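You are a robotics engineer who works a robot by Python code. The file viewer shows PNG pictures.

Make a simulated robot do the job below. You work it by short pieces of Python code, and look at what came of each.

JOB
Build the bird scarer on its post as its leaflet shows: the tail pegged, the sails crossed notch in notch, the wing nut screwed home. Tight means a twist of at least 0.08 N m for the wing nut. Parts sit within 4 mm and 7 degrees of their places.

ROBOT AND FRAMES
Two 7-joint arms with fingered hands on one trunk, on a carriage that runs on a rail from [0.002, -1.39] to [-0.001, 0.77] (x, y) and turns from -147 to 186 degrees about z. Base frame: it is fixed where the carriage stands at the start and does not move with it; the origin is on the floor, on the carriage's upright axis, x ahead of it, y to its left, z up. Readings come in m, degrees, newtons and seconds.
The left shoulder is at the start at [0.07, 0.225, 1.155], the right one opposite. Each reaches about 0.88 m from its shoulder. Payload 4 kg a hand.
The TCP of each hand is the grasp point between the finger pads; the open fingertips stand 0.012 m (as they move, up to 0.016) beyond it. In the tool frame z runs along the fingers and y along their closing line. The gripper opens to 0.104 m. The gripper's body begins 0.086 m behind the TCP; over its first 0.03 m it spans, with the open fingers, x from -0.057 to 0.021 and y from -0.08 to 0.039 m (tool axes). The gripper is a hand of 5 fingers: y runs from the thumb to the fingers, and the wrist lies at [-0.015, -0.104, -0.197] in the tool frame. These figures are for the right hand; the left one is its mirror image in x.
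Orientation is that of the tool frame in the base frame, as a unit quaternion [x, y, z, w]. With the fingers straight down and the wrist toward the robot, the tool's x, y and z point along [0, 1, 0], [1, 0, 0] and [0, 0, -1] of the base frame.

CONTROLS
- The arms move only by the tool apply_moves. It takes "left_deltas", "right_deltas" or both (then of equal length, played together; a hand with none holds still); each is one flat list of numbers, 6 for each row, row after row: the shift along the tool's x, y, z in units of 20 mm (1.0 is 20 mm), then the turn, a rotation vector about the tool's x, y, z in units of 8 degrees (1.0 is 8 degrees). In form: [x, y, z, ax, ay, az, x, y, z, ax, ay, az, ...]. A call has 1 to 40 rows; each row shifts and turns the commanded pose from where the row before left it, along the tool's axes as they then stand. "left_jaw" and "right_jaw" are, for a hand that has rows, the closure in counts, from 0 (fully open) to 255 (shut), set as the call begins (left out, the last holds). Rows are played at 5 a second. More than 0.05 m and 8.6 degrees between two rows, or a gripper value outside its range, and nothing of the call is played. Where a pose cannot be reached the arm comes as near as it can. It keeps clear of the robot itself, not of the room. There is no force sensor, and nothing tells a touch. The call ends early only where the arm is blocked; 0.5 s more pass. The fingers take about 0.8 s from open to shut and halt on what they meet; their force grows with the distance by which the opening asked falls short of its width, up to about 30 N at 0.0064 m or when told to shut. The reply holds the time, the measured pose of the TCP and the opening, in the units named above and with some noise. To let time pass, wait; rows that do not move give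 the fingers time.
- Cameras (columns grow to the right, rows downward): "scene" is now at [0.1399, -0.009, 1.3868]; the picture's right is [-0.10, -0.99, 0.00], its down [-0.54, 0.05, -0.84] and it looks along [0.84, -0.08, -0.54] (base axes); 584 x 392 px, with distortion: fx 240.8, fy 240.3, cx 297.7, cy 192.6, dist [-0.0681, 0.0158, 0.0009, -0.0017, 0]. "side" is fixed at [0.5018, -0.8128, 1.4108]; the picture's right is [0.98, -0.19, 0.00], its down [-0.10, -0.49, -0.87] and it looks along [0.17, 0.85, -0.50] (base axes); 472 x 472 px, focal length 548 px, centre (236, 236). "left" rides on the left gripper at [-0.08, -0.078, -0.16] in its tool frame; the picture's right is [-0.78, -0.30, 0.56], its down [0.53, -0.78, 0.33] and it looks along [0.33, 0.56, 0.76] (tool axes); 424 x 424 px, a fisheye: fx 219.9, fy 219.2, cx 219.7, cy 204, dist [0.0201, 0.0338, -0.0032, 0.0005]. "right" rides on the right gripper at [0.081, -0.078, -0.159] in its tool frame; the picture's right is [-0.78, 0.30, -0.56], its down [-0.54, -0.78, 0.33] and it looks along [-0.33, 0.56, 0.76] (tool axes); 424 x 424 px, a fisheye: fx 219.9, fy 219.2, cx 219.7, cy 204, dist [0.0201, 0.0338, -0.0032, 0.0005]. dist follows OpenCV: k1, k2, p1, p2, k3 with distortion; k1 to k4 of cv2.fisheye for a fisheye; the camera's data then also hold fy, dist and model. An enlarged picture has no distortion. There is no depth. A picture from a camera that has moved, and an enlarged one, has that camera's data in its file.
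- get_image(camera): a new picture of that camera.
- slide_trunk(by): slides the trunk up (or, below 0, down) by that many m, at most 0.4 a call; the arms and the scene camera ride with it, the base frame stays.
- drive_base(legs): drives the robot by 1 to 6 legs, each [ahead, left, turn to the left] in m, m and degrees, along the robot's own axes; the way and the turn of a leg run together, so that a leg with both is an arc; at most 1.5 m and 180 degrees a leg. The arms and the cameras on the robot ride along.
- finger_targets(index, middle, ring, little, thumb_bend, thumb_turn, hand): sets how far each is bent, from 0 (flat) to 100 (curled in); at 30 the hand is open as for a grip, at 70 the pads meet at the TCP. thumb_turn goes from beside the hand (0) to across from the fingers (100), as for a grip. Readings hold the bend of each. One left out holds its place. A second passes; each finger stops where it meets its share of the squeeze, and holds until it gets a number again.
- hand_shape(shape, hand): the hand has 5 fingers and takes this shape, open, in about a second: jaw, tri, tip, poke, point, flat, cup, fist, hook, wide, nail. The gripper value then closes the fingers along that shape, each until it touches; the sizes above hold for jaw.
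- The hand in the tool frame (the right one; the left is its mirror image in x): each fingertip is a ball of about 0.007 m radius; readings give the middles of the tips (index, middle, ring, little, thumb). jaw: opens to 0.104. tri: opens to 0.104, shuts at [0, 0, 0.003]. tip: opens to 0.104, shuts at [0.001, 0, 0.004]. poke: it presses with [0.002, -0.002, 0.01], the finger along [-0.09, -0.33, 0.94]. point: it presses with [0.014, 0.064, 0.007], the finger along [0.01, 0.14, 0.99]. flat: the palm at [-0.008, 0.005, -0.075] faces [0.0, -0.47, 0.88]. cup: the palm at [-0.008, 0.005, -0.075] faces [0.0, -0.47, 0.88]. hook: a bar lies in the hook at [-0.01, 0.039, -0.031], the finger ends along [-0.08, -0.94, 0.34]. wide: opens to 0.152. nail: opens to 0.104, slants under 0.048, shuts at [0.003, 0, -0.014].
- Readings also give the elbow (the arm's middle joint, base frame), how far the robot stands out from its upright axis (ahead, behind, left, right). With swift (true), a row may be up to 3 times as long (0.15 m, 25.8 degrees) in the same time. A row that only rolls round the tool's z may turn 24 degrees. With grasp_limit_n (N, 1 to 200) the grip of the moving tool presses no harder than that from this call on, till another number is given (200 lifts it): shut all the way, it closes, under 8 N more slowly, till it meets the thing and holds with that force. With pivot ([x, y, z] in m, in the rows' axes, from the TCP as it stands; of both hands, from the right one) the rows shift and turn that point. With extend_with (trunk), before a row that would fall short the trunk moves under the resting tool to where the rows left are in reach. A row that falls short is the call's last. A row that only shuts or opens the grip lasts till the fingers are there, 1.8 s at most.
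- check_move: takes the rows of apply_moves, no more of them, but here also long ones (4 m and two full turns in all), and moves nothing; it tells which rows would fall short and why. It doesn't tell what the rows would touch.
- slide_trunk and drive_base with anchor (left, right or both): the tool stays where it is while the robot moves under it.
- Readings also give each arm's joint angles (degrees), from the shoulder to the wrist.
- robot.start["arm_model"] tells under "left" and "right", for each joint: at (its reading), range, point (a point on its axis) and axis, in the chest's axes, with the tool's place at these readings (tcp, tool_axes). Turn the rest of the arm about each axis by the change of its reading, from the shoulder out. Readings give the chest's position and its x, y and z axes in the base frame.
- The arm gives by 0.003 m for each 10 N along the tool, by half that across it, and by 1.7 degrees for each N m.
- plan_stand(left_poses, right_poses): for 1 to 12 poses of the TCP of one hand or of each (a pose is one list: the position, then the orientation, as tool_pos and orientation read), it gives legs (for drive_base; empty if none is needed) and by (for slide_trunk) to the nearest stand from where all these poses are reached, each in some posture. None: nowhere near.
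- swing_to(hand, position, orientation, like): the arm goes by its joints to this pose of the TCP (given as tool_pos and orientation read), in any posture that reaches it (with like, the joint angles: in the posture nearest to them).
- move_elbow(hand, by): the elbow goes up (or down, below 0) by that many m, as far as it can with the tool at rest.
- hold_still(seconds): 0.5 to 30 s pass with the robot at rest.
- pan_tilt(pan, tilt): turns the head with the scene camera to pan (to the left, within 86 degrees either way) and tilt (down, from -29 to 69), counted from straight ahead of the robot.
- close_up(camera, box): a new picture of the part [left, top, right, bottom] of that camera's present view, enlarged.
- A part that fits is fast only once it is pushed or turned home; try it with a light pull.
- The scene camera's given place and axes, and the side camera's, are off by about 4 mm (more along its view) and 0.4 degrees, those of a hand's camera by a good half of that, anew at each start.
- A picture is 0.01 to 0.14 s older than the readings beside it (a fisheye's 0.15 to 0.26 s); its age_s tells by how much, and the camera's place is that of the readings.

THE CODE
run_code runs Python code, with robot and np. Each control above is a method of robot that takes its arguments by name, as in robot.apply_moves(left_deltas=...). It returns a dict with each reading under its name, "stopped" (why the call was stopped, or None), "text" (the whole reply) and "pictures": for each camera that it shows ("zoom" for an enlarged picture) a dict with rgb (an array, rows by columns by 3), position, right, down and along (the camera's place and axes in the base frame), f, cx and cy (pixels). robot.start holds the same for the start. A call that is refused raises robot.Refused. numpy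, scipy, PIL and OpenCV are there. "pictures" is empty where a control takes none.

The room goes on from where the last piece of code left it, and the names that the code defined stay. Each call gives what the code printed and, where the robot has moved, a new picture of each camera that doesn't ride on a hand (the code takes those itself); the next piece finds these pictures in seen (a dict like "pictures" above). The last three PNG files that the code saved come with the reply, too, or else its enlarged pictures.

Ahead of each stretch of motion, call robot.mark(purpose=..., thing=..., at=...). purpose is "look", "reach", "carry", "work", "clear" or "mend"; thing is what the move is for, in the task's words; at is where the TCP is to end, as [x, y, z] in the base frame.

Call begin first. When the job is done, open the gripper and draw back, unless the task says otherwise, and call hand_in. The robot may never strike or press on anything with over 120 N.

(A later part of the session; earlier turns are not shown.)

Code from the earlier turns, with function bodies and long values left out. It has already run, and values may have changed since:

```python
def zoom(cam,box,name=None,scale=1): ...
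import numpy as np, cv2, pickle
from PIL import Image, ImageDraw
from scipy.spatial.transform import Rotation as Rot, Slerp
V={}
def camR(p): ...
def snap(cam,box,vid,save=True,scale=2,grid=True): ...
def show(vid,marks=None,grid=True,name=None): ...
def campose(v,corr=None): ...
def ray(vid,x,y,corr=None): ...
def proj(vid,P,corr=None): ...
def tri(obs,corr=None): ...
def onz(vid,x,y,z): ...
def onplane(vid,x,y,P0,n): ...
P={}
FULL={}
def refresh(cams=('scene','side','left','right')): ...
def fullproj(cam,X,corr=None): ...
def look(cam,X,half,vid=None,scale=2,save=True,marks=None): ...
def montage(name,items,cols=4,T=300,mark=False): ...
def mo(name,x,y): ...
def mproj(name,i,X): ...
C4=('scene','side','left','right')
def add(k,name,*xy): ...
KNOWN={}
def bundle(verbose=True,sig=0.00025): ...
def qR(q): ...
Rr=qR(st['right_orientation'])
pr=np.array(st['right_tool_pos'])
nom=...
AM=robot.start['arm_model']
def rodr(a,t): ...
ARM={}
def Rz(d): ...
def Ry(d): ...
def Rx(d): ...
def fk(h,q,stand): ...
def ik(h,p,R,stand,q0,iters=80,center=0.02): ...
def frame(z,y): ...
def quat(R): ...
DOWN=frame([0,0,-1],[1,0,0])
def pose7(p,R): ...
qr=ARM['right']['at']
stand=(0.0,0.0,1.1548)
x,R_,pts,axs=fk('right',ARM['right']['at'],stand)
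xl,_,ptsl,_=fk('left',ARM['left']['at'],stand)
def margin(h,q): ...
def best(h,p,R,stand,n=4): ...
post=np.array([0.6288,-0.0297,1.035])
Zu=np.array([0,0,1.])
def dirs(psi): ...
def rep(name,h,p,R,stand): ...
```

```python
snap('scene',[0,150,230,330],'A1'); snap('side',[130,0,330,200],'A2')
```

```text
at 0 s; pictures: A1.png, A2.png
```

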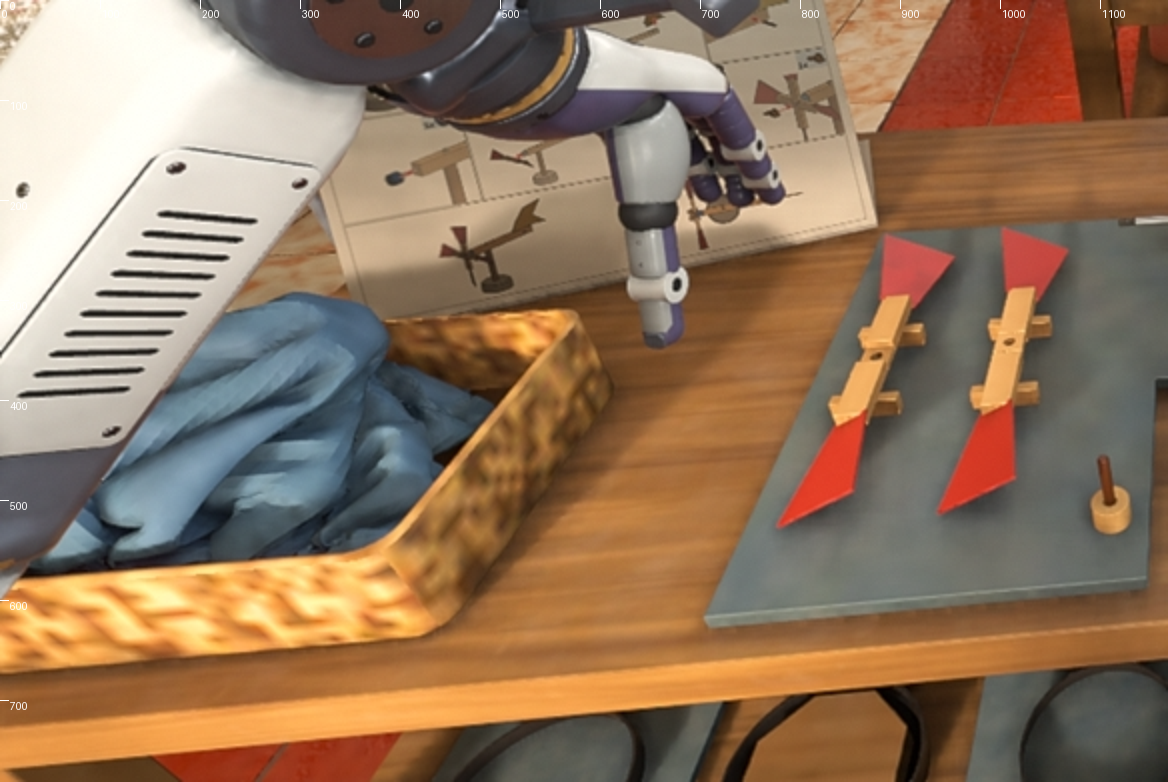

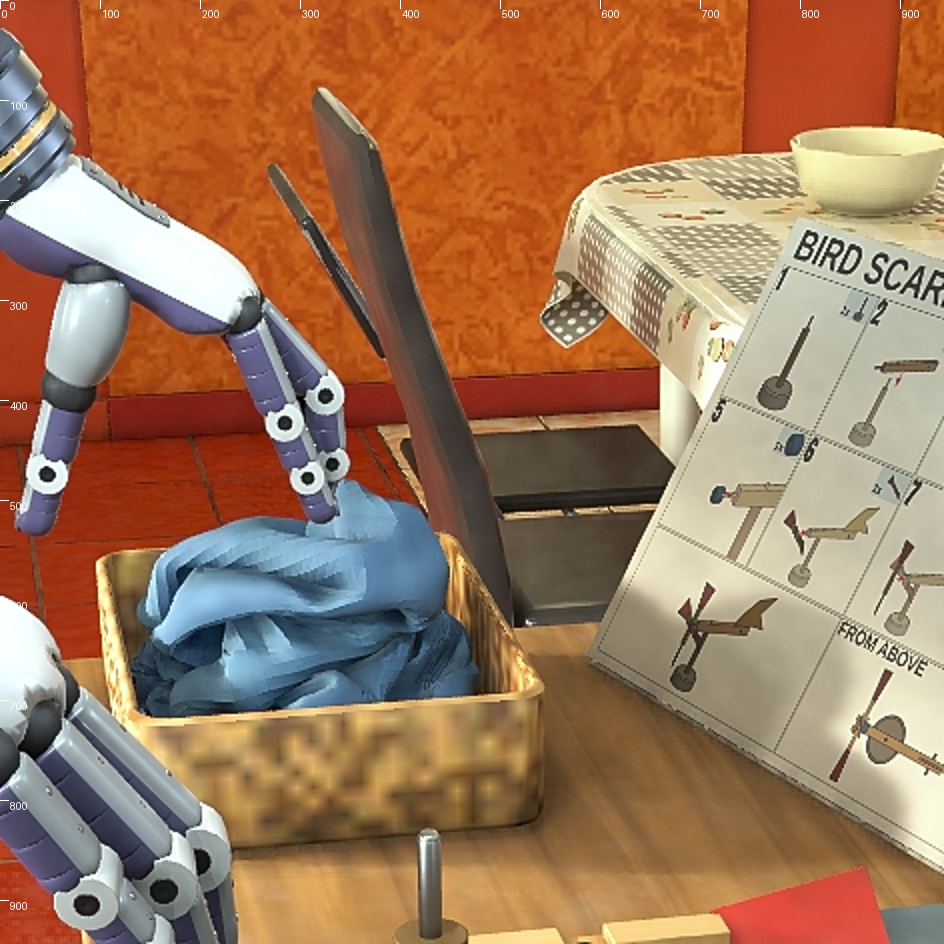

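```python
from scipy.spatial import cKDTree
from scipy.interpolate import PchipInterpolator, CubicSpline
print(tri([('A1',572,313),('A2',535,688)]),tri([('A1',385,550),('A2',145,722)]),tri([('A1',300,295),('A2',345,482)]),onz('A1',600,668,0.821))
def boxpts(lo,hi,s=0.004):
    g=[np.linspace(a,b,max(2,int(np.ceil((b-a)/s))+1)) for a,b in zip(lo,hi)]
    X=np.stack(np.meshgrid(*g,indexing='ij'),-1); m=np.zeros(X.shape[:3],bool); m[[0,-1]]=1;m[:,[0,-1]]=1;m[:,:,[0,-1]]=1
    return X[m]
def cylpts(r,z0,z1,s=0.003,ax=2):
    o=[]
    for z in np.linspace(z0,z1,max(2,int((z1-z0)/s)+1)):
        n=max(8,int(2*np.pi*r/s)); t=np.arange(n)*2*np.pi/n; o.append(np.c_[r*np.cos(t),r*np.sin(t),np.full(n,z)])
    for rr in np.arange(0,r,s):
        n=max(1,int(2*np.pi*rr/s)); t=np.arange(n)*2*np.pi/n
        for z in(z0,z1): o.append(np.c_[rr*np.cos(t),rr*np.sin(t),np.full(n,z)])
    o=np.vstack(o); return o if ax==2 else (o[:,[2,0,1]] if ax==0 else o[:,[0,2,1]])
from matplotlib.path import Path as MPath
```

```text
(array([0.7766, 0.4984, 0.9005]), array([0.6013, 0.6013])) (array([0.5625, 0.4951, 0.8987]), array([1.2657, 1.2657])) (array([0.6863, 0.5784, 0.9974]), array([0.7371, 0.7371])) [0.5241 0.3851 0.821 ]
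Traceback (most recent call last):
  File "code22", line 17, in <module>
    from matplotlib.path import Path as MPath
ModuleNotFoundError: No module named 'matplotlib'
at 0 s; pictures: none, as the robot has not moved
```

```python
def polypts(poly,s=0.004):
    poly=np.array(poly,np.float32); lo=poly.min(0);hi=poly.max(0)
    o=[(x,z) for x in np.arange(lo[0],hi[0],s) for z in np.arange(lo[1],hi[1],s) if cv2.pointPolygonTest(poly*1000,(float(x*1000),float(z*1000)),False)>=0]
    for a,b in zip(poly,np.roll(poly,-1,0)): o+=list(np.linspace(a,b,int(np.linalg.norm(b-a)/s)+2))
    return np.array(o)
TAILP=[(-0.045,0),(-0.015,0.045),(0.035,0.095),(0.12,0.105),(0.07,0.045),(0.124,-0.01),(0.06,0),(0.029,0),(0.029,-0.029),(-0.029,-0.029),(-0.029,0)]
tp=polypts(TAILP)
bl=polypts([(0.07,-0.014),(0.15,-0.032),(0.15,0.032),(0.07,0.014)]); c_,s_=np.cos(np.radians(27)),np.sin(np.radians(27))
SH={'beam':np.vstack([boxpts([-0.075,-0.012,-0.015],[0.225,0.012,0.015]),cylpts(0.004,-0.121,-0.075,ax=0)]),
 'tail':np.vstack([np.c_[tp[:,0],np.full(len(tp),y),tp[:,1]] for y in(-0.003,0.003)]),
 'post':np.vstack([cylpts(0.062,0.821,0.862,0.005),cylpts(0.013,0.862,1.02),cylpts(0.004,1.02,1.058)]),
 'peg':cylpts(0.004,-0.03,0.03),'spacer':cylpts(0.014,-0.011,0.011),
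 'nut':np.vstack([cylpts(0.012,0,0.003),cylpts(0.007,0,0.012),boxpts([-0.021,-0.002,0.003],[0.021,0.002,0.018],0.003)]),
 'sail':np.vstack([boxpts([-0.07,-0.01,-0.006],[0.07,0.01,0.006]),np.c_[bl[:,0],bl[:,1]*c_,bl[:,1]*s_],np.c_[-bl[:,0],-bl[:,1]*c_,bl[:,1]*s_]])}
I3=np.eye(3)
OBJ={'post':('post',np.array([0.6288,-0.0297,0]),I3),'beam':('beam',np.array([0.9053,-0.0296,0.8663]),Rz(-90)),
 'tail':('tail',np.array([0.6753,-0.3205,0.8595]),I3),'peg':('peg',np.array([0.595,0.0807,0.8615]),I3),'spacer':('spacer',np.array([0.8242,-0.0957,0.8424]),I3),
 'nut':('nut',np.array([0.8595,-0.3012,0.8312]),Rz(-32)),'s1':('sail',np.array([0.7548,0.2757,0.8535]),I3),'s2':('sail',np.array([0.7551,0.1707,0.8535]),I3)}
SH['room']=np.vstack([boxpts([0.52,-0.9,0.76],[1.15,0.9,0.831],0.012),boxpts([0.55,0.49,0.82],[0.79,0.85,0.905],0.012),boxpts([0.6,0.53,0.9],[0.75,0.8,1.0],0.012),boxpts([0.9,0.33,0.82],[1.15,0.75,1.12],0.02)])
OBJ['room']=('room',np.zeros(3),I3)
TREE={k:cKDTree(v) for k,v in SH.items()}
def hand_spheres(h,tips):
    S=[(-0.015,-0.104,-0.197,0.06),(-0.015,-0.071,-0.153,0.04),(-0.015,-0.055,-0.131,0.038),(0.087,-0.086,-0.17,0.025),(0.05,-0.085,-0.162,0.012)]
    for x in(0.005,-0.015,-0.038):
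        for t in np.linspace(0,1,4): S.append((x,-0.04+0.062*t,-0.112+0.034*t,0.018))
    tips=np.array(tips,float)*([1,1,1] if h=='right' else [-1,1,1])
    for i,x in enumerate((0.012,-0.007,-0.025,-0.042)):
        a=np.array([x,0.026,-0.073+(0.004 if i==3 else 0)]); b=tips[i]; L=0.088 if i<3 else 0.07; d=np.linalg.norm(b-a)
        bul=0.42*np.sqrt(max(L*L-d*d,0)); nn=np.array([0,(b-a)[2],-(b-a)[1]])/d
        for t in np.linspace(0,1,7): S.append(tuple(a+(b-a)*t+nn*bul*4*t*(1-t))+(0.007+0.003*(1-t),))
    a=np.array([0,-0.038,-0.088]); b=tips[4]
    for t in np.linspace(0,1,8): S.append(tuple(a+(b-a)*t+np.array([0,-0.008,0])*4*t*(1-t))+(0.0075+0.007*(1-t),))
    S=np.array(S)
    if h=='left': S[:,0]*=-1
    return S
def body(h,q,stand,tips,p=None,R=None):
    x,Rc,pts,_=fk(h,q,stand)
    if p is not None: x,Rc=p,R
    S=hand_spheres(h,tips); W=np.c_[S[:,:3]@Rc.T+x,S[:,3]]
    arm=[np.r_[pts[3]+(pts[5]-pts[3])*t,0.055] for t in np.linspace(0,0.9,7)]+[np.r_[pts[1]+(pts[3]-pts[1])*t,0.06] for t in np.linspace(0.4,0.9,4)]
    return np.vstack([W,arm])
def clear(W,skip=()):
    o={}
    for k,(s,p,R) in OBJ.items():
        if k in skip: continue
        d=TREE[s].query((W[:,:3]-p)@R)[0]-W[:,3]; i=d.argmin(); o[k]=(d[i],i)
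    return o
ST={}
CMD={}
def upd(r):
    for k,v in r.items():
        if k not in('pictures','text'): ST[k]=v
    return r
upd(robot.start)
def meas(h): return np.array(ST[h+'_tool_pos']),qR(ST[h+'_orientation'])
def cur_stand(): return (ST['chest position'][1],np.degrees(np.arctan2(ST['chest axes'][0][1],ST['chest axes'][0][0])),ST['chest position'][2])
def path(p0,R0,wps,v=0.2,w=38,vend=0.05,dend=0.02,acc=0.35):
    """smooth path through waypoints [(p,R),...]; returns poses at 0.2 s"""
    Ps=np.array([p0]+[np.array(a[0],float) for a in wps]); Rs=[R0]+[a[1] for a in wps]
    rv=[np.zeros(3)]
    k=v/np.radians(w)
    seg=[max(np.linalg.norm(Ps[i+1]-Ps[i]),k*Rot.from_matrix(Rs[i+1]@Rs[i].T).magnitude(),1e-6) for i in range(len(wps))]
    s=np.r_[0,np.cumsum(seg)]
    Q=Rot.from_matrix(np.array(Rs)).as_quat()
    for i in range(1,len(Q)):
        if Q[i]@Q[i-1]<0: Q[i]*=-1
    fp=PchipInterpolator(s,Ps); fq=PchipInterpolator(s,Q)
    ss=np.linspace(0,s[-1],600); pp=fp(ss); rr=Rot.from_quat(fq(ss))
    ds=np.maximum(np.maximum(np.linalg.norm(np.diff(pp,axis=0),axis=1),k*(rr[1:]*rr[:-1].inv()).magnitude()),1e-9)
    L=np.r_[0,np.cumsum(ds)]; Lm=(L[1:]+L[:-1])/2; rem=L[-1]-Lm
    vv=np.minimum.reduce([np.full(len(Lm),v),np.sqrt(2*acc*Lm)+0.004,np.sqrt(2*acc*rem)+0.004,np.sqrt(vend**2+2*acc*0.7*np.maximum(rem-dend,0))])
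    T=np.r_[0,np.cumsum(ds/vv)]; n=max(1,int(np.ceil(T[-1]/0.2)))
    si=np.interp(np.linspace(0,T[-1],n+1)[1:],T,ss)
    return [(p,R) for p,R in zip(fp(si),Rot.from_quat(fq(si)).as_matrix())]
def rows(p0,R0,poses):
    o=[]
    for p,R in poses:
        o+=list(R0.T@(p-p0)/0.02)+list(np.degrees(Rot.from_matrix(R0.T@R).as_rotvec())/8); p0,R0=p,R
    return [float(a) for a in o]
def sim(h,poses,stand=None,q0=None,tips=None,skip=(),held=None,other=None,verbose=True):
    stand=stand or cur_stand(); q=np.array(ST[h+'_joint angles'] if q0 is None else q0,float); tips=ST[h+'_fingertips'] if tips is None else tips
    worst={}; mm=(999,0); emax=0
    for i,(p,R) in enumerate(poses):
        q,e,pts=ik(h,p,R,stand,q,iters=14,center=0.005); emax=max(emax,e)
        if margin(h,q)<mm[0]: mm=(margin(h,q),i,q.round(0))
        W=body(h,q,stand,tips,p,R); c=clear(W,tuple(skip)+((held[0],) if held else ()))
        if other is not None:
            D=np.linalg.norm(W[:,None,:3]-other[None,:,:3],axis=2)-W[:,None,3]-other[None,:,3]; c['otherarm']=(D.min(),np.unravel_index(D.argmin(),D.shape)[0])
        if held:
            X=(SH[OBJ[held[0]][0]][::3]@held[2].T+held[1])@R.T+p
            for k,vv in clear(np.c_[X,np.zeros(len(X))],tuple(skip)+(held[0],)).items(): c['held-'+k]=vv
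        for k,vv in c.items():
            if k not in worst or vv[0]<worst[k][0]: worst[k]=(vv[0],i,vv[1])
    if verbose:
        print(h,len(poses),'rows; ik err %.4f'%emax,'margin',mm,'end q',q.round(0),'elbow',pts[3].round(3))
        print('  clear:',{k:(round(v[0]*1000),v[1],int(v[2])) for k,v in worst.items() if v[0]<0.06})
    return q
def sync(h): CMD[h]=meas(h)
def play(left=None,right=None,**kw):
    n=max(len(left or []),len(right or [])); r=None
    seqs={h:(list(s)+[s[-1]]*(n-len(s))) for h,s in(('left',left),('right',right)) if s}
    nch=int(np.ceil(n/40)); ch=int(np.ceil(n/nch))
    for a in range(0,n,ch):
        args=dict(kw)
        for h,s in seqs.items(): args[h+'_deltas']=rows(*CMD[h],s[a:a+ch])
        r=upd(robot.apply_moves(**args))
        for h,s in seqs.items(): CMD[h]=s[a:a+ch][-1]
        if r['stopped']: print('STOPPED',r['stopped'],r['text']); break
    for h in seqs: status(h)
    return r
def status(h):
    p,R=meas(h); print(h,'t',ST['t'],'pos',p,'err mm',((p-CMD[h][0])*1000).round(1),'deg',np.degrees(Rot.from_matrix(R@CMD[h][1].T).as_rotvec()).round(2),'w',ST[h+'_gripper_width'],'q',ST[h+'_joint angles'])
def mark(purpose,thing,at): robot.mark(purpose=purpose,thing=thing,at=[round(float(a),4) for a in at])
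# dry run of the first reach after a turn of 27 degrees
S1=(0,27,1.155); p0=Rz(27)@pr; R0=Rz(27)@Rr; print(p0)
gb=np.array([0.9053,-0.080,0.8675])
poses=path(p0,R0,[([0.78,-0.09,1.06],Rz(8)@DOWN),(gb+[0,0,0.07],DOWN),(gb,DOWN)])
q=sim('right',poses,S1)
```

```text
[ 0.5382 -0.0202  1.1271]
right 17 rows; ik err 0.0000 margin (np.float64(8.033943369100086), 0, array([  77.,   59.,  -39.,  123., -108.,  107., -129.])) end q [  78.   35.  -76.   31. -118.   51. -151.] elbow [ 0.499 -0.198  1.098]
  clear: {'post': (57, 1, 30), 'beam': (38, 16, 44), 'spacer': (10, 16, 52), 'room': (26, 16, 30)}
at 0 s; pictures: none, as the robot has not moved
```

```python
mark('reach','beam',gb)
r=upd(robot.drive_base(legs=[[0,0,28]])); print(r['text'])
r=upd(robot.pan_tilt(pan=-30,tilt=38))
r=upd(robot.hand_shape(shape='tri',hand='right')); print(r['text'])
```

```text
t: 1.9
left_tool_pos: [0.3872, 0.4894, 1.0893]
left_orientation: [0.514, 0.857, 0.0, 0.0]
left_gripper_width: 0.1034
left_shape: jaw
left_bend: [30.0, 30.0, 30.0, 30.0, 30.0, 97.0]
left_fingertips: [[-0.0058, 0.0578, 0.0025], [0.0104, 0.0591, 0.0039], [0.0283, 0.06, -0.0002], [0.0429, 0.0574, -0.0185], [0.0001, -0.0587, 0.0019]]
left_joint angles: [68.3, 43.7, -35.5, 107.9, 54.3, -105.4, 39.4]
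left_elbow: [0.0579, 0.5446, 1.0763]
right_tool_pos: [0.5379, -0.01, 1.1271]
right_orientation: [0.515, 0.857, 0.0, 0.0]
right_gripper_width: 0.1036
right_shape: jaw
right_bend: [30.0, 30.0, 30.0, 30.0, 30.0, 97.0]
right_fingertips: [[0.0055, 0.0579, 0.0032], [-0.0113, 0.0593, 0.0037], [-0.0275, 0.0591, -0.0002], [-0.0426, 0.0569, -0.0192], [-0.0004, -0.0588, 0.0021]]
right_joint angles: [75.6, 56.8, -36.6, 124.1, -108.0, 109.4, -128.4]
right_elbow: [0.4724, -0.3192, 1.1217]
trunk travel left (down, up): [-0.65, 0.29]
robot x, y, heading: [0.0009, 0.0032, 28.3]
stands out: [0.648, 0.868, 0.933, 1.481]
chest position: [-0.0001, -0.0005, 1.1548]
chest axes: [[0.8823, 0.4708, 0.0], [-0.4708, 0.8823, 0.0004], [0.0002, -0.0004, 1.0]]
head pan, tilt: [-5.7, 32.6]
t: 4.1
left_tool_pos: [0.3869, 0.4919, 1.0884]
left_orientation: [0.514, 0.857, 0.0, 0.0]
left_gripper_width: 0.1034
left_shape: jaw
left_bend: [30.0, 30.0, 30.0, 30.0, 30.0, 97.0]
left_fingertips: [[-0.0058, 0.0578, 0.0025], [0.0104, 0.0591, 0.0039], [0.0283, 0.06, -0.0002], [0.0429, 0.0574, -0.0185], [0.0001, -0.0587, 0.0019]]
left_joint angles: [68.3, 43.7, -35.5, 107.9, 54.3, -105.4, 39.4]
left_elbow: [0.0579, 0.5446, 1.0763]
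right_tool_pos: [0.5391, -0.0094, 1.1281]
right_orientation: [0.515, 0.857, 0.0, 0.0]
right_gripper_width: 0.102
right_shape: tri
right_bend: [31.0, 30.0, 93.0, 92.0, 30.0, 97.0]
right_fingertips: [[0.0078, 0.0587, 0.0034], [-0.0088, 0.0588, 0.0043], [-0.0253, -0.0081, -0.0531], [-0.0363, -0.0092, -0.0557], [-0.0004, -0.0588, 0.0021]]
right_joint angles: [75.6, 56.8, -36.6, 124.1, -108.0, 109.4, -128.4]
right_elbow: [0.4707, -0.3184, 1.1242]
trunk travel left (down, up): [-0.65, 0.29]
robot x, y, heading: [0.0009, 0.0032, 28.3]
stands out: [0.648, 0.869, 0.933, 1.481]
chest position: [-0.0003, -0.0001, 1.1548]
chest axes: [[0.882, 0.4712, 0.0], [-0.4712, 0.882, 0.0], [0.0, 0.0, 1.0]]
head pan, tilt: [-29.9, 38.0]
at 4 s; pictures: scene, side
```

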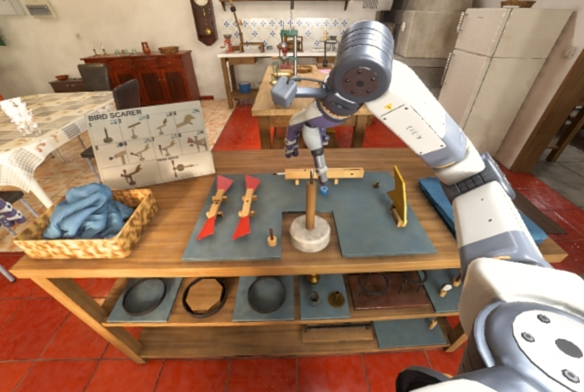

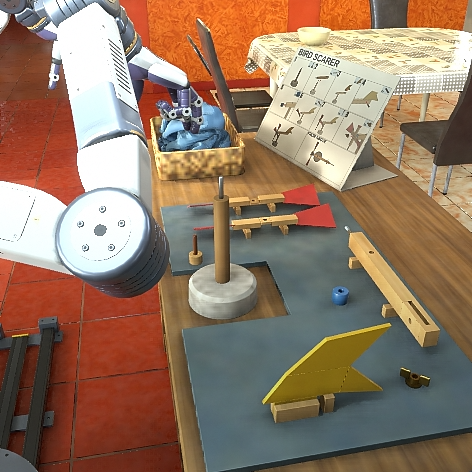

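```python
for i in range(3):
    f=robot.get_image(camera='right')['pictures']['right']; print(f['position'],f['along'],f['right'])
for i in range(2):
    f=robot.get_image(camera='scene')['pictures']['scene']; print(f['position'],f['along'],f['right'])
refresh()
montage('m1',[(k,c,P[k],0.02) for c in('scene','right') for k in('bhole','phole','s1','s2','mD','peg')],mark=True)
Image.fromarray(FULL['right']['rgb']).resize((848,848),Image.LANCZOS).save('right.png')
```

```text
[0.4307 0.026  1.2873] [ 0.6473 -0.0324 -0.7615] [ 0.6271 -0.5453  0.5563]
[0.4307 0.026  1.2873] [ 0.6473 -0.0324 -0.7615] [ 0.6271 -0.5453  0.5563]
[0.4307 0.026  1.2873] [ 0.6473 -0.0324 -0.7615] [ 0.6271 -0.5453  0.5563]
[0.1313 0.021  1.3785] [ 0.7873 -0.0242 -0.616 ] [-0.0307 -0.9995  0.    ]
[0.1313 0.021  1.3785] [ 0.7873 -0.0242 -0.616 ] [-0.0307 -0.9995  0.    ]
at 4 s; pictures: m1.png, right.png
```

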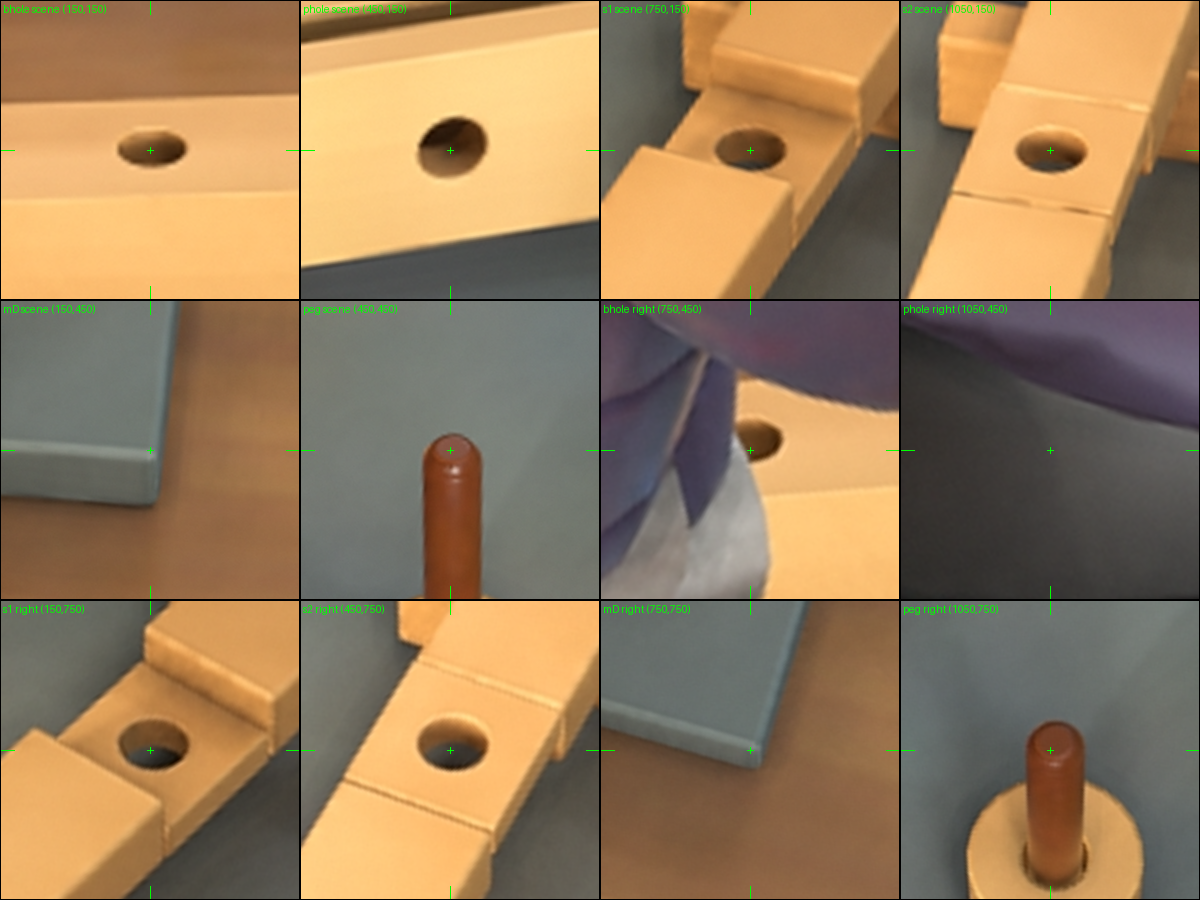

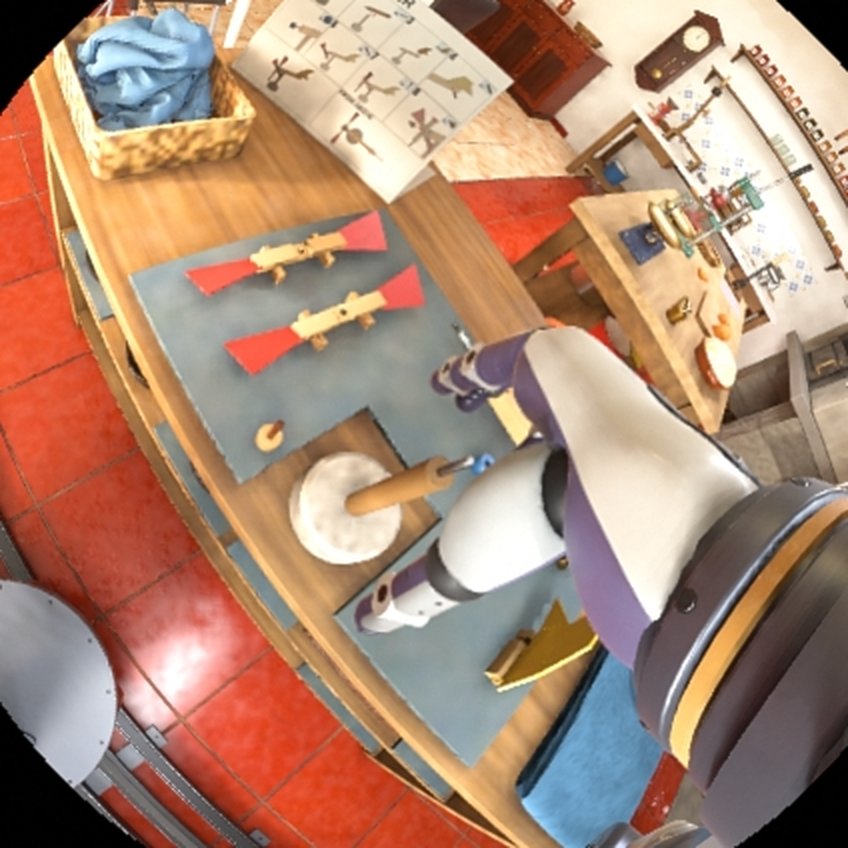

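```python
# de-noised start poses
ch=np.array([-0.0003,-0.0001,1.1548]); pr=ARM['right']['tcp']+ch; pl=ARM['left']['tcp']+ch
MOUNT={'right':np.array([0.081,-0.078,-0.159]),'left':np.array([-0.08,-0.078,-0.16])}
MR={'right':DOWN.T@V['R0']['R'],'left':DOWN.T@V['L0']['R']}
for vid,v in V.items():
    if v['cam']=='right' and abs(v['pos'][1]+0.1798)<1e-4: v['pos']=pr+DOWN@MOUNT['right']
    if v['cam']=='left' and abs(v['pos'][1]-0.1707)<1e-4: v['pos']=pl+DOWN@MOUNT['left']
TR=[pr+DOWN@t for t in nom]; TL=[pl+DOWN@(t*[-1,1,1]) for t in nom]
for k,X in(('Rth',TR[4]),('Rix',TR[0]),('Rring',TR[2]),('Lth',TL[4]),('Lix',TL[0]),('Lring',TL[2])): KNOWN[k]=(X,0.0007)
add('s1','m1',(751,149.5)); add('s2','m1',(1052,151)); add('bhole','m1',(152,148.5)); add('phole','m1',(452.5,147.5)); add('peg','m1',(452.5,448)); add('mD','m1',(152,454))
bundle()
CMD['right']=(Rz(28.1)@(pr-ch)+ch+[0.0002,-0.0001,0.0002],Rz(28.1)@DOWN); CMD['left']=(Rz(28.1)@(pl-ch)+ch,Rz(28.1)@DOWN)
print(CMD['right'][0],CMD['left'][0])
gb=np.array([P['bhole'][0],P['bhole'][1]-0.055,P['bhole'][2]-0.015+0.006])
poses=path(*CMD['right'],[([0.78,-0.08,1.05],Rz(6)@DOWN),(gb+[-0.005,0,0.06],DOWN),(gb,DOWN)],vend=0.07)
q=sim('right',poses)
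print(robot.check_move(right_deltas=rows(*CMD['right'],poses))['text'])
```

```text
scene [2.4395 1.8731 2.1568] [ 0.1283 -0.1751  0.0955]
side [-2.546   1.0333 -3.9842] [-0.1779 -0.0093  0.2744]
left [0.8943 1.5989 0.3465] [0.0189 0.0267 0.1601]
right [ 3.915   0.2993 -1.0746] [ 0.0531  0.169  -0.0685]
pin [ 0.6283 -0.0296  1.0577] [0.02 0.06 0.09 0.09]
bhole [ 0.9043 -0.0295  0.8813] [0.08 0.04 0.06 0.03 0.14]
phole [ 0.8929 -0.2096  0.8667] [0.06 0.02 0.1  0.14 0.23]
spacer [ 0.8234 -0.0955  0.8535] [0.06 0.02 0.05 0.12]
s1 [0.7538 0.2753 0.8534] [0.23 0.02 0.2  0.04 0.09]
s2 [0.7541 0.1704 0.8595] [0.17 0.04 0.09 0.12 0.13]
mB [ 0.7306 -0.1156  0.8314] [0.21 0.09 0.14 0.06]
mC [ 0.5457 -0.116   0.8314] [0.15 0.04 0.06]
mD [0.5454 0.0562 0.8316] [0.19 0.1  0.22 0.16 0.44]
nut [ 0.8588 -0.3006  0.8436] [0.1  0.07 0.09 0.14]
peg [0.5943 0.0804 0.8916] [0.13 0.15 0.1  0.08 0.25]
mE [ 0.5456 -0.3888  0.8313] [0.06 0.06]
mG [0.5456 0.3297 0.8294] [0.02 0.02]
mF [ 0.9639 -0.3885  0.8309] [0.09 0.06 0.1 ]
mA [0.7304 0.0564 0.8313] [0.14 0.11 0.28]
axle [0.9026 0.0929 0.8677] [0.32 0.1  0.22]
mH [0.9626 0.3291 0.8312] [0.19 0.03 0.27 0.16]
leafc [0.9902 0.3529 0.8313] [0.14 0.1  0.28 0.16]
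Rth [ 0.4113 -0.2617  1.1251] [0.17 0.04 0.09]
Rix [ 0.5288 -0.2556  1.1242] [0.33 0.18]
Rring [ 0.53   -0.2891  1.1269] [0.04 0.01 0.17]
Lth [0.5128 0.2514 1.0873] [0.08 0.17 0.61]
Lix [0.6302 0.2454 1.0864] [0.06 0.07 0.25]
Lring [0.6315 0.279  1.0891] [0.13 0.15]
[ 0.5381 -0.0093  1.1272] [0.386  0.4912 1.0892]
right 16 rows; ik err 0.0000 margin (np.float64(7.838291838678842), 0, array([  77.,   59.,  -39.,  123., -108.,  107., -129.])) end q [  77.   38.  -75.   35. -119.   53. -149.] elbow [ 0.5   -0.211  1.097]
  clear: {'post': (49, 4, 52), 'beam': (18, 15, 35), 'spacer': (12, 15, 52), 'room': (30, 15, 30)}
every row is in reach
right fingertips at the last pose, as now bent (base frame): [[0.963, -0.077, 0.87], [0.964, -0.094, 0.869], [0.898, -0.11, 0.926], [0.896, -0.122, 0.929], [0.846, -0.085, 0.871]]
at 4 s; pictures: scene, side
```

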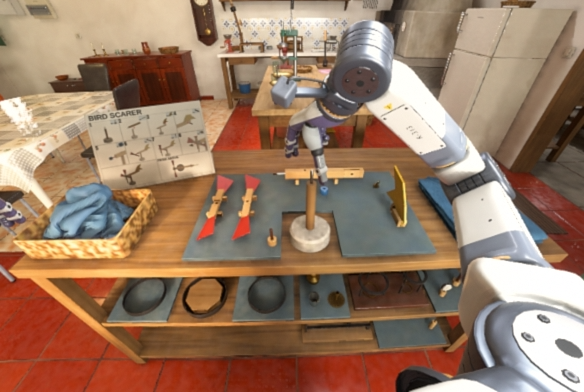

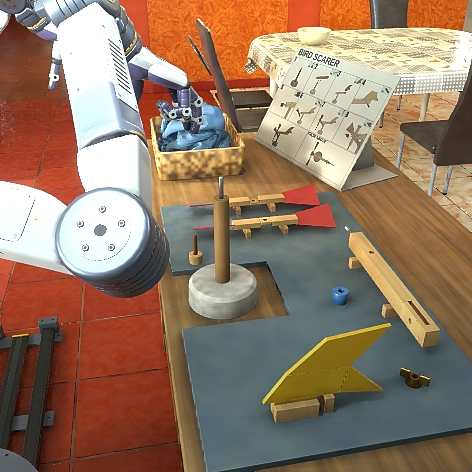

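```python
OBJ['post']=('post',np.r_[P['pin'][:2],0],I3); OBJ['beam']=('beam',P['bhole']-[0,0,0.015],Rz(-90))
mark('reach','beam',gb)
r=play(right=poses,right_jaw=125)
print(r['text'])
EST={}
_refresh0=refresh
def toolest(h):
    return EST.get(h) if EST.get(h) is not None else CMD[h][0]
def refresh(cams=C4):
    for c in cams:
        f=dict(robot.get_image(camera=c)['pictures'][c]); f['raw']=np.array(f['position'])
        if c in MOUNT:
            Rt=camR(f)@MR[c].T; f['tool']=f['raw']-Rt@MOUNT[c]; f['Rt']=Rt
            pm=(f['tool']+meas(c)[0])/2; pc=CMD[c][0]
            f['position']=(pm if np.linalg.norm(pm-pc)>0.0025 else 0.3*pm+0.7*pc)+Rt@MOUNT[c]
        FULL[c]=f
_look0=look
def look(cam,X,half,vid=None,scale=2,save=True,marks=None):
    vid=_look0(cam,X,half,vid,scale,False)
    if vid is None: return None
    V[vid]['pos']=np.array(FULL[cam]['position'],float)
    if save: show(vid,marks=None if marks is None else [tuple(proj(vid,np.array(m))) for m in marks])
    return vid
refresh(); print(FULL['right']['tool'],CMD['right'][0])
def tipsW(h):
    p,R=CMD[h]; return np.array(ST[h+'_fingertips'])@R.T+p
look('side',gb,0.08,'A1',marks=tipsW('right')); look('right',gb,0.07,'A2',marks=list(tipsW('right'))+[P['bhole']])
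```

```text
right t 7.7 pos [ 0.9041 -0.0822  0.8727] err mm [-0.2  2.3  0.4] deg [-0.24 -0.08  0.32] w 0.0524 q [71.3, 36.4, -56.1, 35.3, -132.9, 56.5, -153.1]
t: 7.7
left_tool_pos: [0.3871, 0.4917, 1.0883]
left_orientation: [0.514, 0.857, 0.0, 0.0]
left_gripper_width: 0.1034
left_shape: jaw
left_bend: [30.0, 30.0, 30.0, 30.0, 30.0, 97.0]
left_fingertips: [[-0.0058, 0.0578, 0.0025], [0.0104, 0.0591, 0.0039], [0.0283, 0.06, -0.0002], [0.0429, 0.0574, -0.0185], [0.0001, -0.0587, 0.0019]]
left_joint angles: [68.0, 43.8, -35.5, 108.1, 54.2, -105.2, 39.5]
left_elbow: [0.0599, 0.5464, 1.0799]
right_tool_pos: [0.9041, -0.0822, 0.8727]
right_orientation: [0.705, 0.709, -0.001, 0.002]
right_gripper_width: 0.0524
right_shape: tri
right_bend: [49.0, 50.0, 95.0, 96.0, 50.0, 100.0]
right_fingertips: [[0.0095, 0.0337, 0.0038], [-0.0087, 0.0333, 0.0031], [-0.0251, -0.0066, -0.0552], [-0.0352, -0.0085, -0.0608], [0.0, -0.0342, 0.0031]]
right_joint angles: [71.3, 36.4, -56.1, 35.3, -132.9, 56.5, -153.1]
right_elbow: [0.4956, -0.2022, 1.0771]
right joints allow a turn about the tool's z of: [30.0, -10.0]
trunk travel left (down, up): [-0.65, 0.29]
robot x, y, heading: [0.0009, 0.0032, 28.3]
stands out: [0.817, 0.869, 0.933, 1.481]
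chest position: [-0.0007, 0.0001, 1.1577]
chest axes: [[0.882, 0.4712, -0.0001], [-0.4712, 0.882, 0.0002], [0.0001, -0.0001, 1.0]]
head pan, tilt: [-29.9, 38.0]
[ 0.903  -0.0818  0.8729] [ 0.9043 -0.0845  0.8723]
at 8 s; pictures: scene, side, A1.png, A2.png
```

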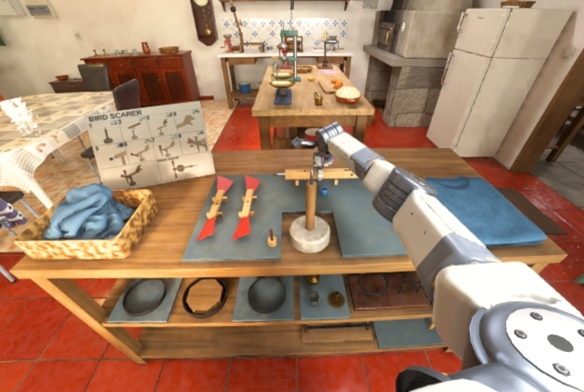

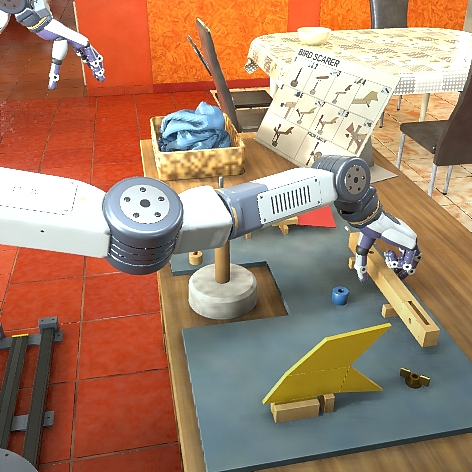

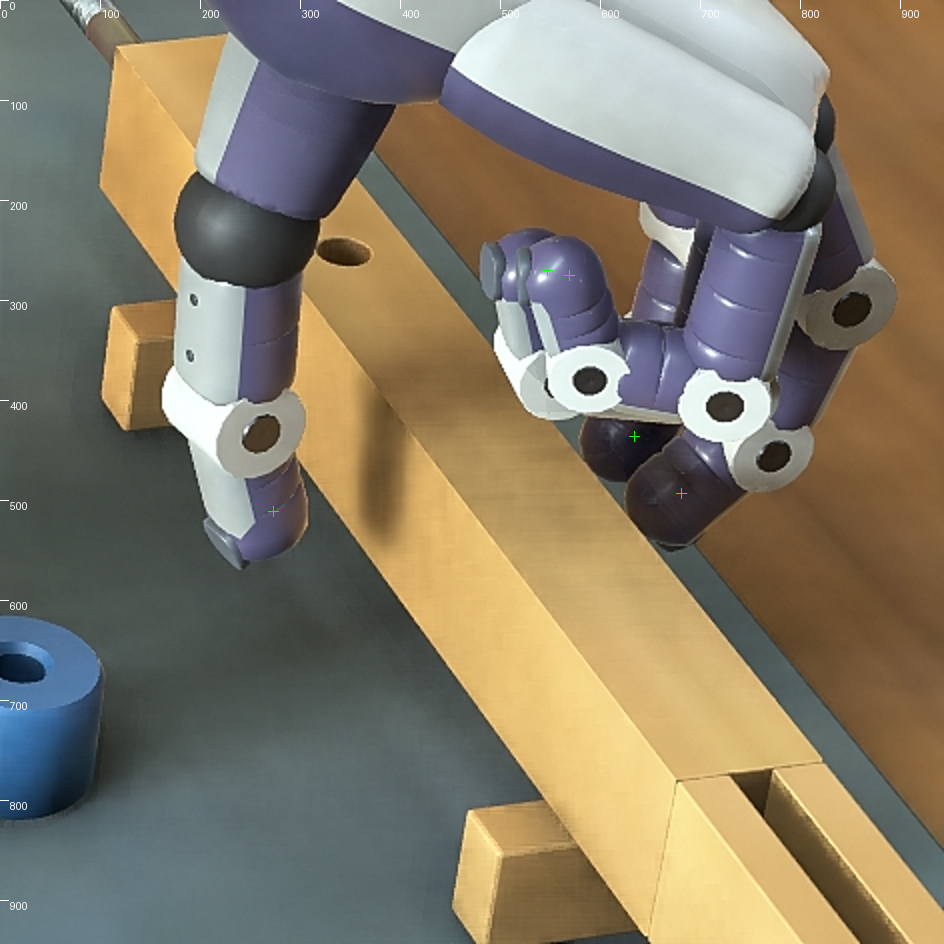

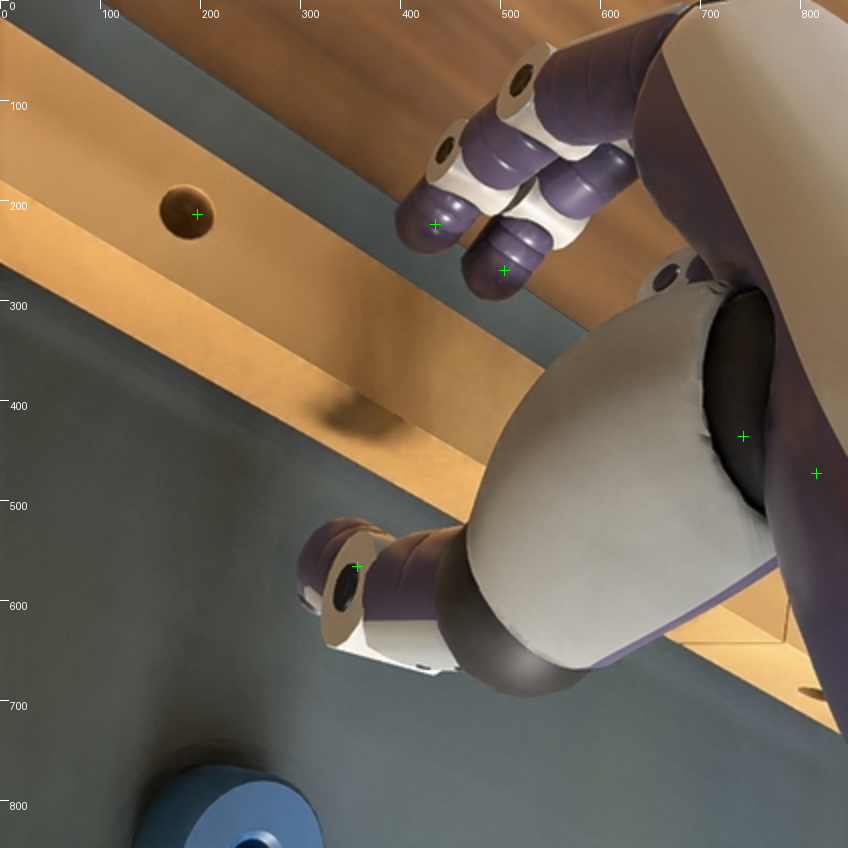

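```python
r=play(right=[CMD['right']],right_jaw=255)
print(ST['right_fingertips'],ST['right_bend'],ST['chest position'])
refresh(); print(FULL['right']['tool'],CMD['right'][0])
look('side',gb+[0,-0.02,0],0.11,'A1',marks=[P['bhole'],P['phole']]); look('right',gb+[0,0.03,0],0.1,'A2',marks=list(tipsW('right'))+[P['bhole'],P['axle'],P['spacer']])
```

```text
right t 10.7 pos [ 0.903  -0.0839  0.872 ] err mm [-1.3  0.6 -0.3] deg [-0.16 -0.16  0.32] w 0.0159 q [71.3, 36.6, -56.1, 35.5, -132.8, 56.4, -153.1]
[[0.0035, 0.0149, 0.0039], [-0.008, 0.0144, 0.0029], [-0.0245, -0.0055, -0.0649], [-0.0366, -0.0057, -0.0702], [0.0015, -0.0181, 0.0026]] [64.0, 65.0, 100.0, 100.0, 62.0, 100.0] [-0.0009, 0.0003, 1.1577]
[ 0.9023 -0.083   0.8725] [ 0.9043 -0.0845  0.8723]
at 11 s; pictures: scene, side, A1.png, A2.png
```

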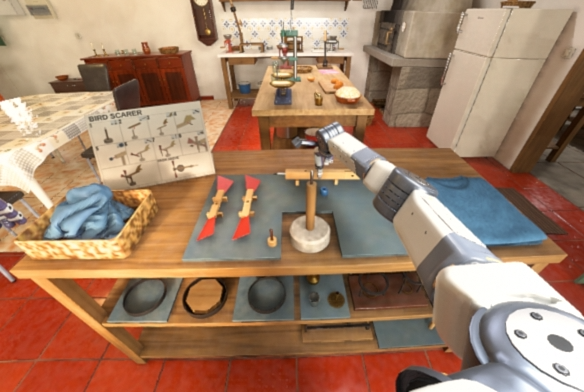

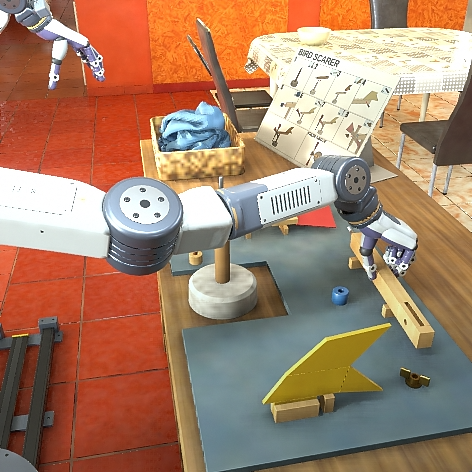

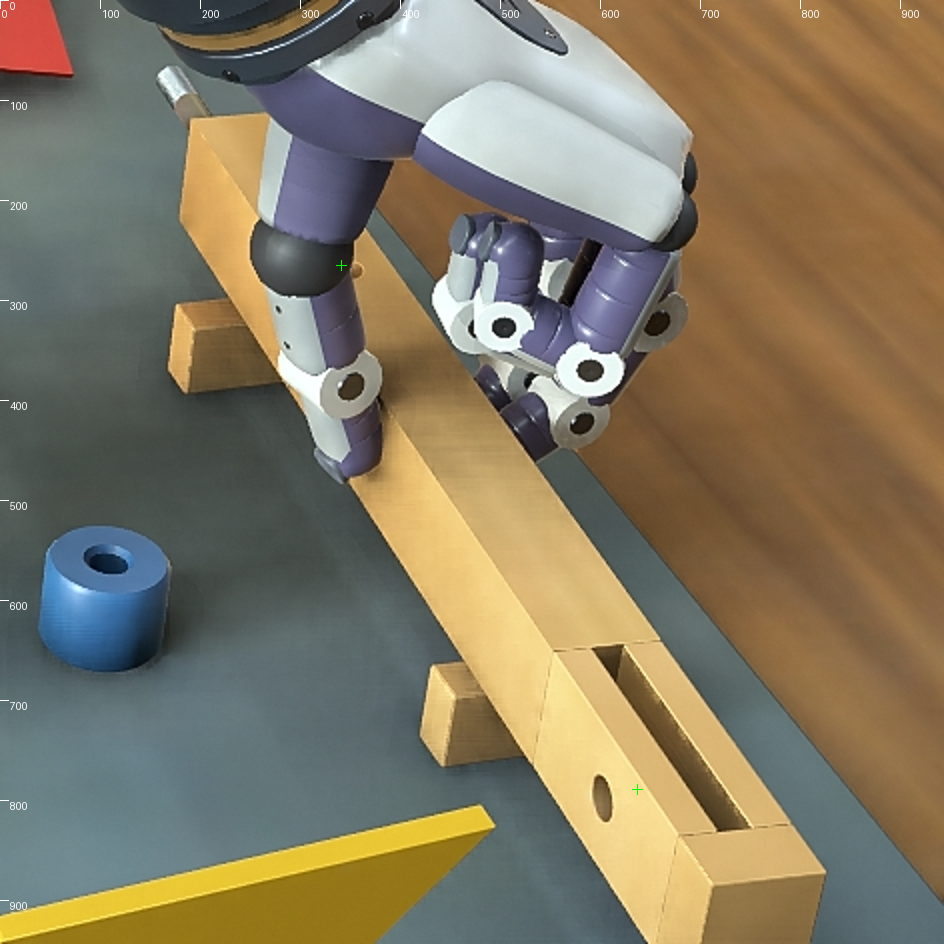

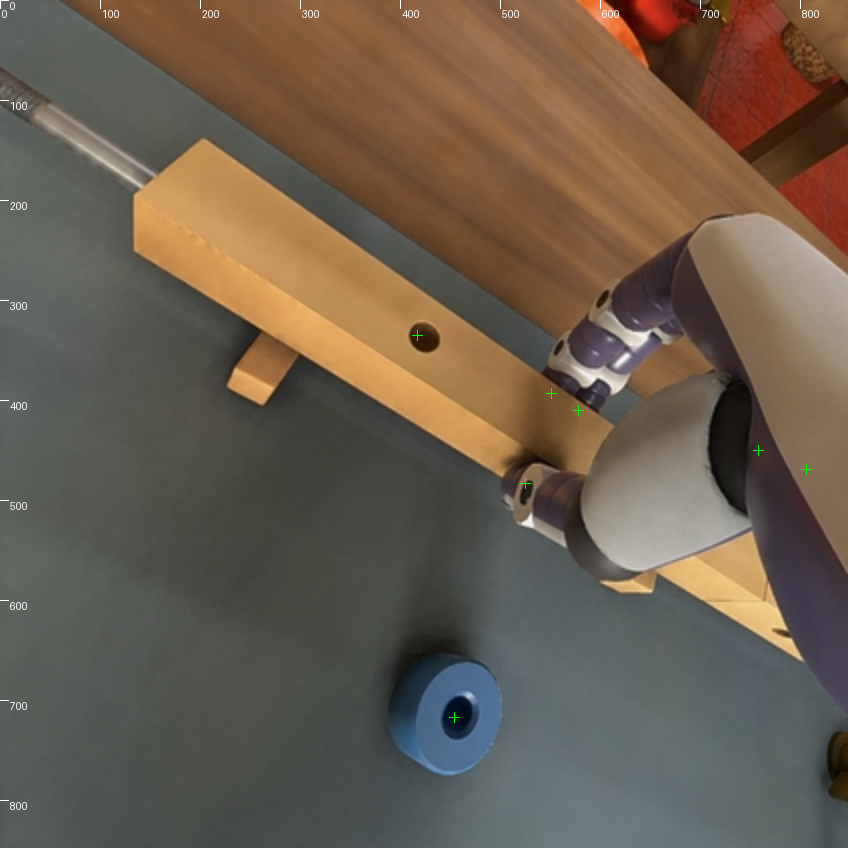

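```python
a=onz('A1',190,117,0.8813); b=onz('A1',711,884,0.8813); c=onz('A1',826,872,0.8813); print(a,b,c)
u=(b-a)/np.linalg.norm(b-a); yaw=np.degrees(np.arctan2(u[1],u[0])); print(yaw)
bp=(b+c)/2-0.225*u-[0,0,0.015]; print(bp)
OBJ['beam']=('beam',bp,Rz(yaw))
def grab(name,h):
    p,R=CMD[h]; _,op,oR=OBJ[name]; return (name,R.T@(op-p),R.T@oR)
HB=grab('beam','right'); print(HB)
def toolfor(held,op,oR):
    R=oR@held[2].T; return np.array(op)-R@held[1],R
PSI=33
pin=P['pin']; hov=np.r_[pin[:2],pin[2]+0.015+0.014]
pe,Re=toolfor(HB,hov,Rz(PSI)); print(pe)
p0,R0=CMD['right']; stn=cur_stand(); q0=np.array(ST['right_joint angles'])
p1=p0+[-0.02,0,0.09]
q1,e,_=ik('right',p1,R0,stn,q0,center=0); 
qe,e,pts=ik('right',pe+[0,0,0.03],Re,stn,[95,57,-85,70,-55,85,108],center=0); print(q1,qe,e)
wps=[(p0+[0,0,0.03],R0),(p1,R0)]
for t in np.linspace(0,1,9)[1:]:
    x,R,_,_=fk('right',q1+(qe-q1)*t,stn); print(round(t,2),x,R[:,2],R[:,0]); wps.append((x,R))
wps.append((pe,Re))
poses=path(p0,R0,wps); q=sim('right',poses,held=HB)
```

```text
[0.8952 0.0449 0.8813] [ 0.883  -0.255   0.8813] [ 0.9064 -0.2562  0.8813]
-92.34521986555625
[ 0.9039 -0.0308  0.8663]
('beam', array([ 0.0537, -0.0004,  0.006 ]), array([[-0.9992, -0.0409,  0.    ],
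       [-0.0409,  0.9992,  0.    ],
       [ 0.    ,  0.    , -1.    ]]))
[0.6718 0.0017 1.0927]
[  75.757    42.8846  -55.5458   49.7728 -132.6809   69.082  -148.9979] [103.4488  44.6022 -83.6537  54.1742 -53.3284 103.0387 103.3503] 1.4461142783214334e-07
0.12 [ 0.8703 -0.0422  0.9844] [-0.0406  0.3934 -0.9185] [0.426  0.8383 0.3403]
0.25 [ 0.86   -0.0115  1.0108] [ 0.0492  0.672  -0.739 ] [0.7875 0.429  0.4426]
0.38 [0.8499 0.0062 1.0347] [ 0.2336  0.7839 -0.5753] [ 0.9552 -0.0745  0.2863]
0.5 [0.8347 0.0131 1.0524] [ 0.4342  0.7368 -0.5182] [ 0.8536 -0.5203 -0.0245]
0.62 [0.8094 0.013  1.0649] [ 0.5574  0.579  -0.595 ] [ 0.4976 -0.8067 -0.3189]
0.75 [0.7721 0.0096 1.0769] [ 0.5302  0.3715 -0.7621] [-0.0057 -0.8973 -0.4414]
0.88 [0.7245 0.0054 1.0946] [ 0.3313  0.1668 -0.9287] [-0.4947 -0.8074 -0.3215]
1.0 [0.6718 0.0017 1.1227] [ 0.  0. -1.] [-0.8157 -0.5785 -0.    ]
right 41 rows; ik err 0.0000 margin (np.float64(9.49448647244239), 37, array([ 99.,  44., -75.,  54., -59., 106., 105.])) end q [ 98.  46. -78.  57. -57. 102. 104.] elbow [ 0.495 -0.252  1.196]
  clear: {'post': (50, 40, 23), 'spacer': (49, 0, 52), 'room': (42, 0, 23), 'held-post': (14, 40, 184), 'held-spacer': (52, 0, 357), 'held-nut': (50, 0, 712), 'held-room': (31, 0, 176)}
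at 11 s; pictures: none, as the robot has not moved
```

```python
poses=path(p0,R0,wps,w=41,vend=0.08); print(len(poses))
q=q0.copy(); dmin=9
for p,R in poses:
    q,e,pts=ik('right',p,R,stn,q,iters=14,center=0.005); W=body('right',q,stn,ST['right_fingertips'],p,R)[-11:]
    X=(SH['beam'][::5]@HB[2].T+HB[1])@R.T+p; dmin=min(dmin,(np.linalg.norm(X[:,None]-W[None,:,:3],axis=2)-W[:,3]).min())
print('beam to own arm',dmin)
RL=Rz(-40)@DOWN; pL=np.array([0.555,0.16,1.0])
lp=path(*CMD['left'],[([0.47,0.3,1.06],Rz(-5)@DOWN),(pL,RL)],v=0.12,w=22)
ql=sim('left',lp,other=body('right',q,stn,ST['right_fingertips']))
print(robot.check_move(right_deltas=rows(*CMD['right'],poses))['text'])
print(robot.check_move(left_deltas=rows(*CMD['left'],lp))['text'])
```

```text
38
beam to own arm 0.10285908607867786
left 20 rows; ik err 0.0000 margin (np.float64(10.868417205331255), 0, array([  69.,   44.,  -38.,  109.,   55., -104.,   40.])) end q [ 78.   8. -66.  80.  75. -72.  -1.] elbow [0.236 0.415 1.098]
  clear: {}
every row is in reach
right fingertips at the last pose, as now bent (base frame): [[0.66, 0.011, 1.089], [0.67, 0.018, 1.09], [0.696, 0.011, 1.157], [0.706, 0.018, 1.163], [0.682, -0.014, 1.09]]
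every row is in reach
left fingertips at the last pose, as now bent (base frame): [[0.596, 0.118, 0.997], [0.608, 0.131, 0.996], [0.619, 0.143, 1.0], [0.627, 0.157, 1.019], [0.51, 0.198, 0.998]]
at 11 s; pictures: scene, side
```

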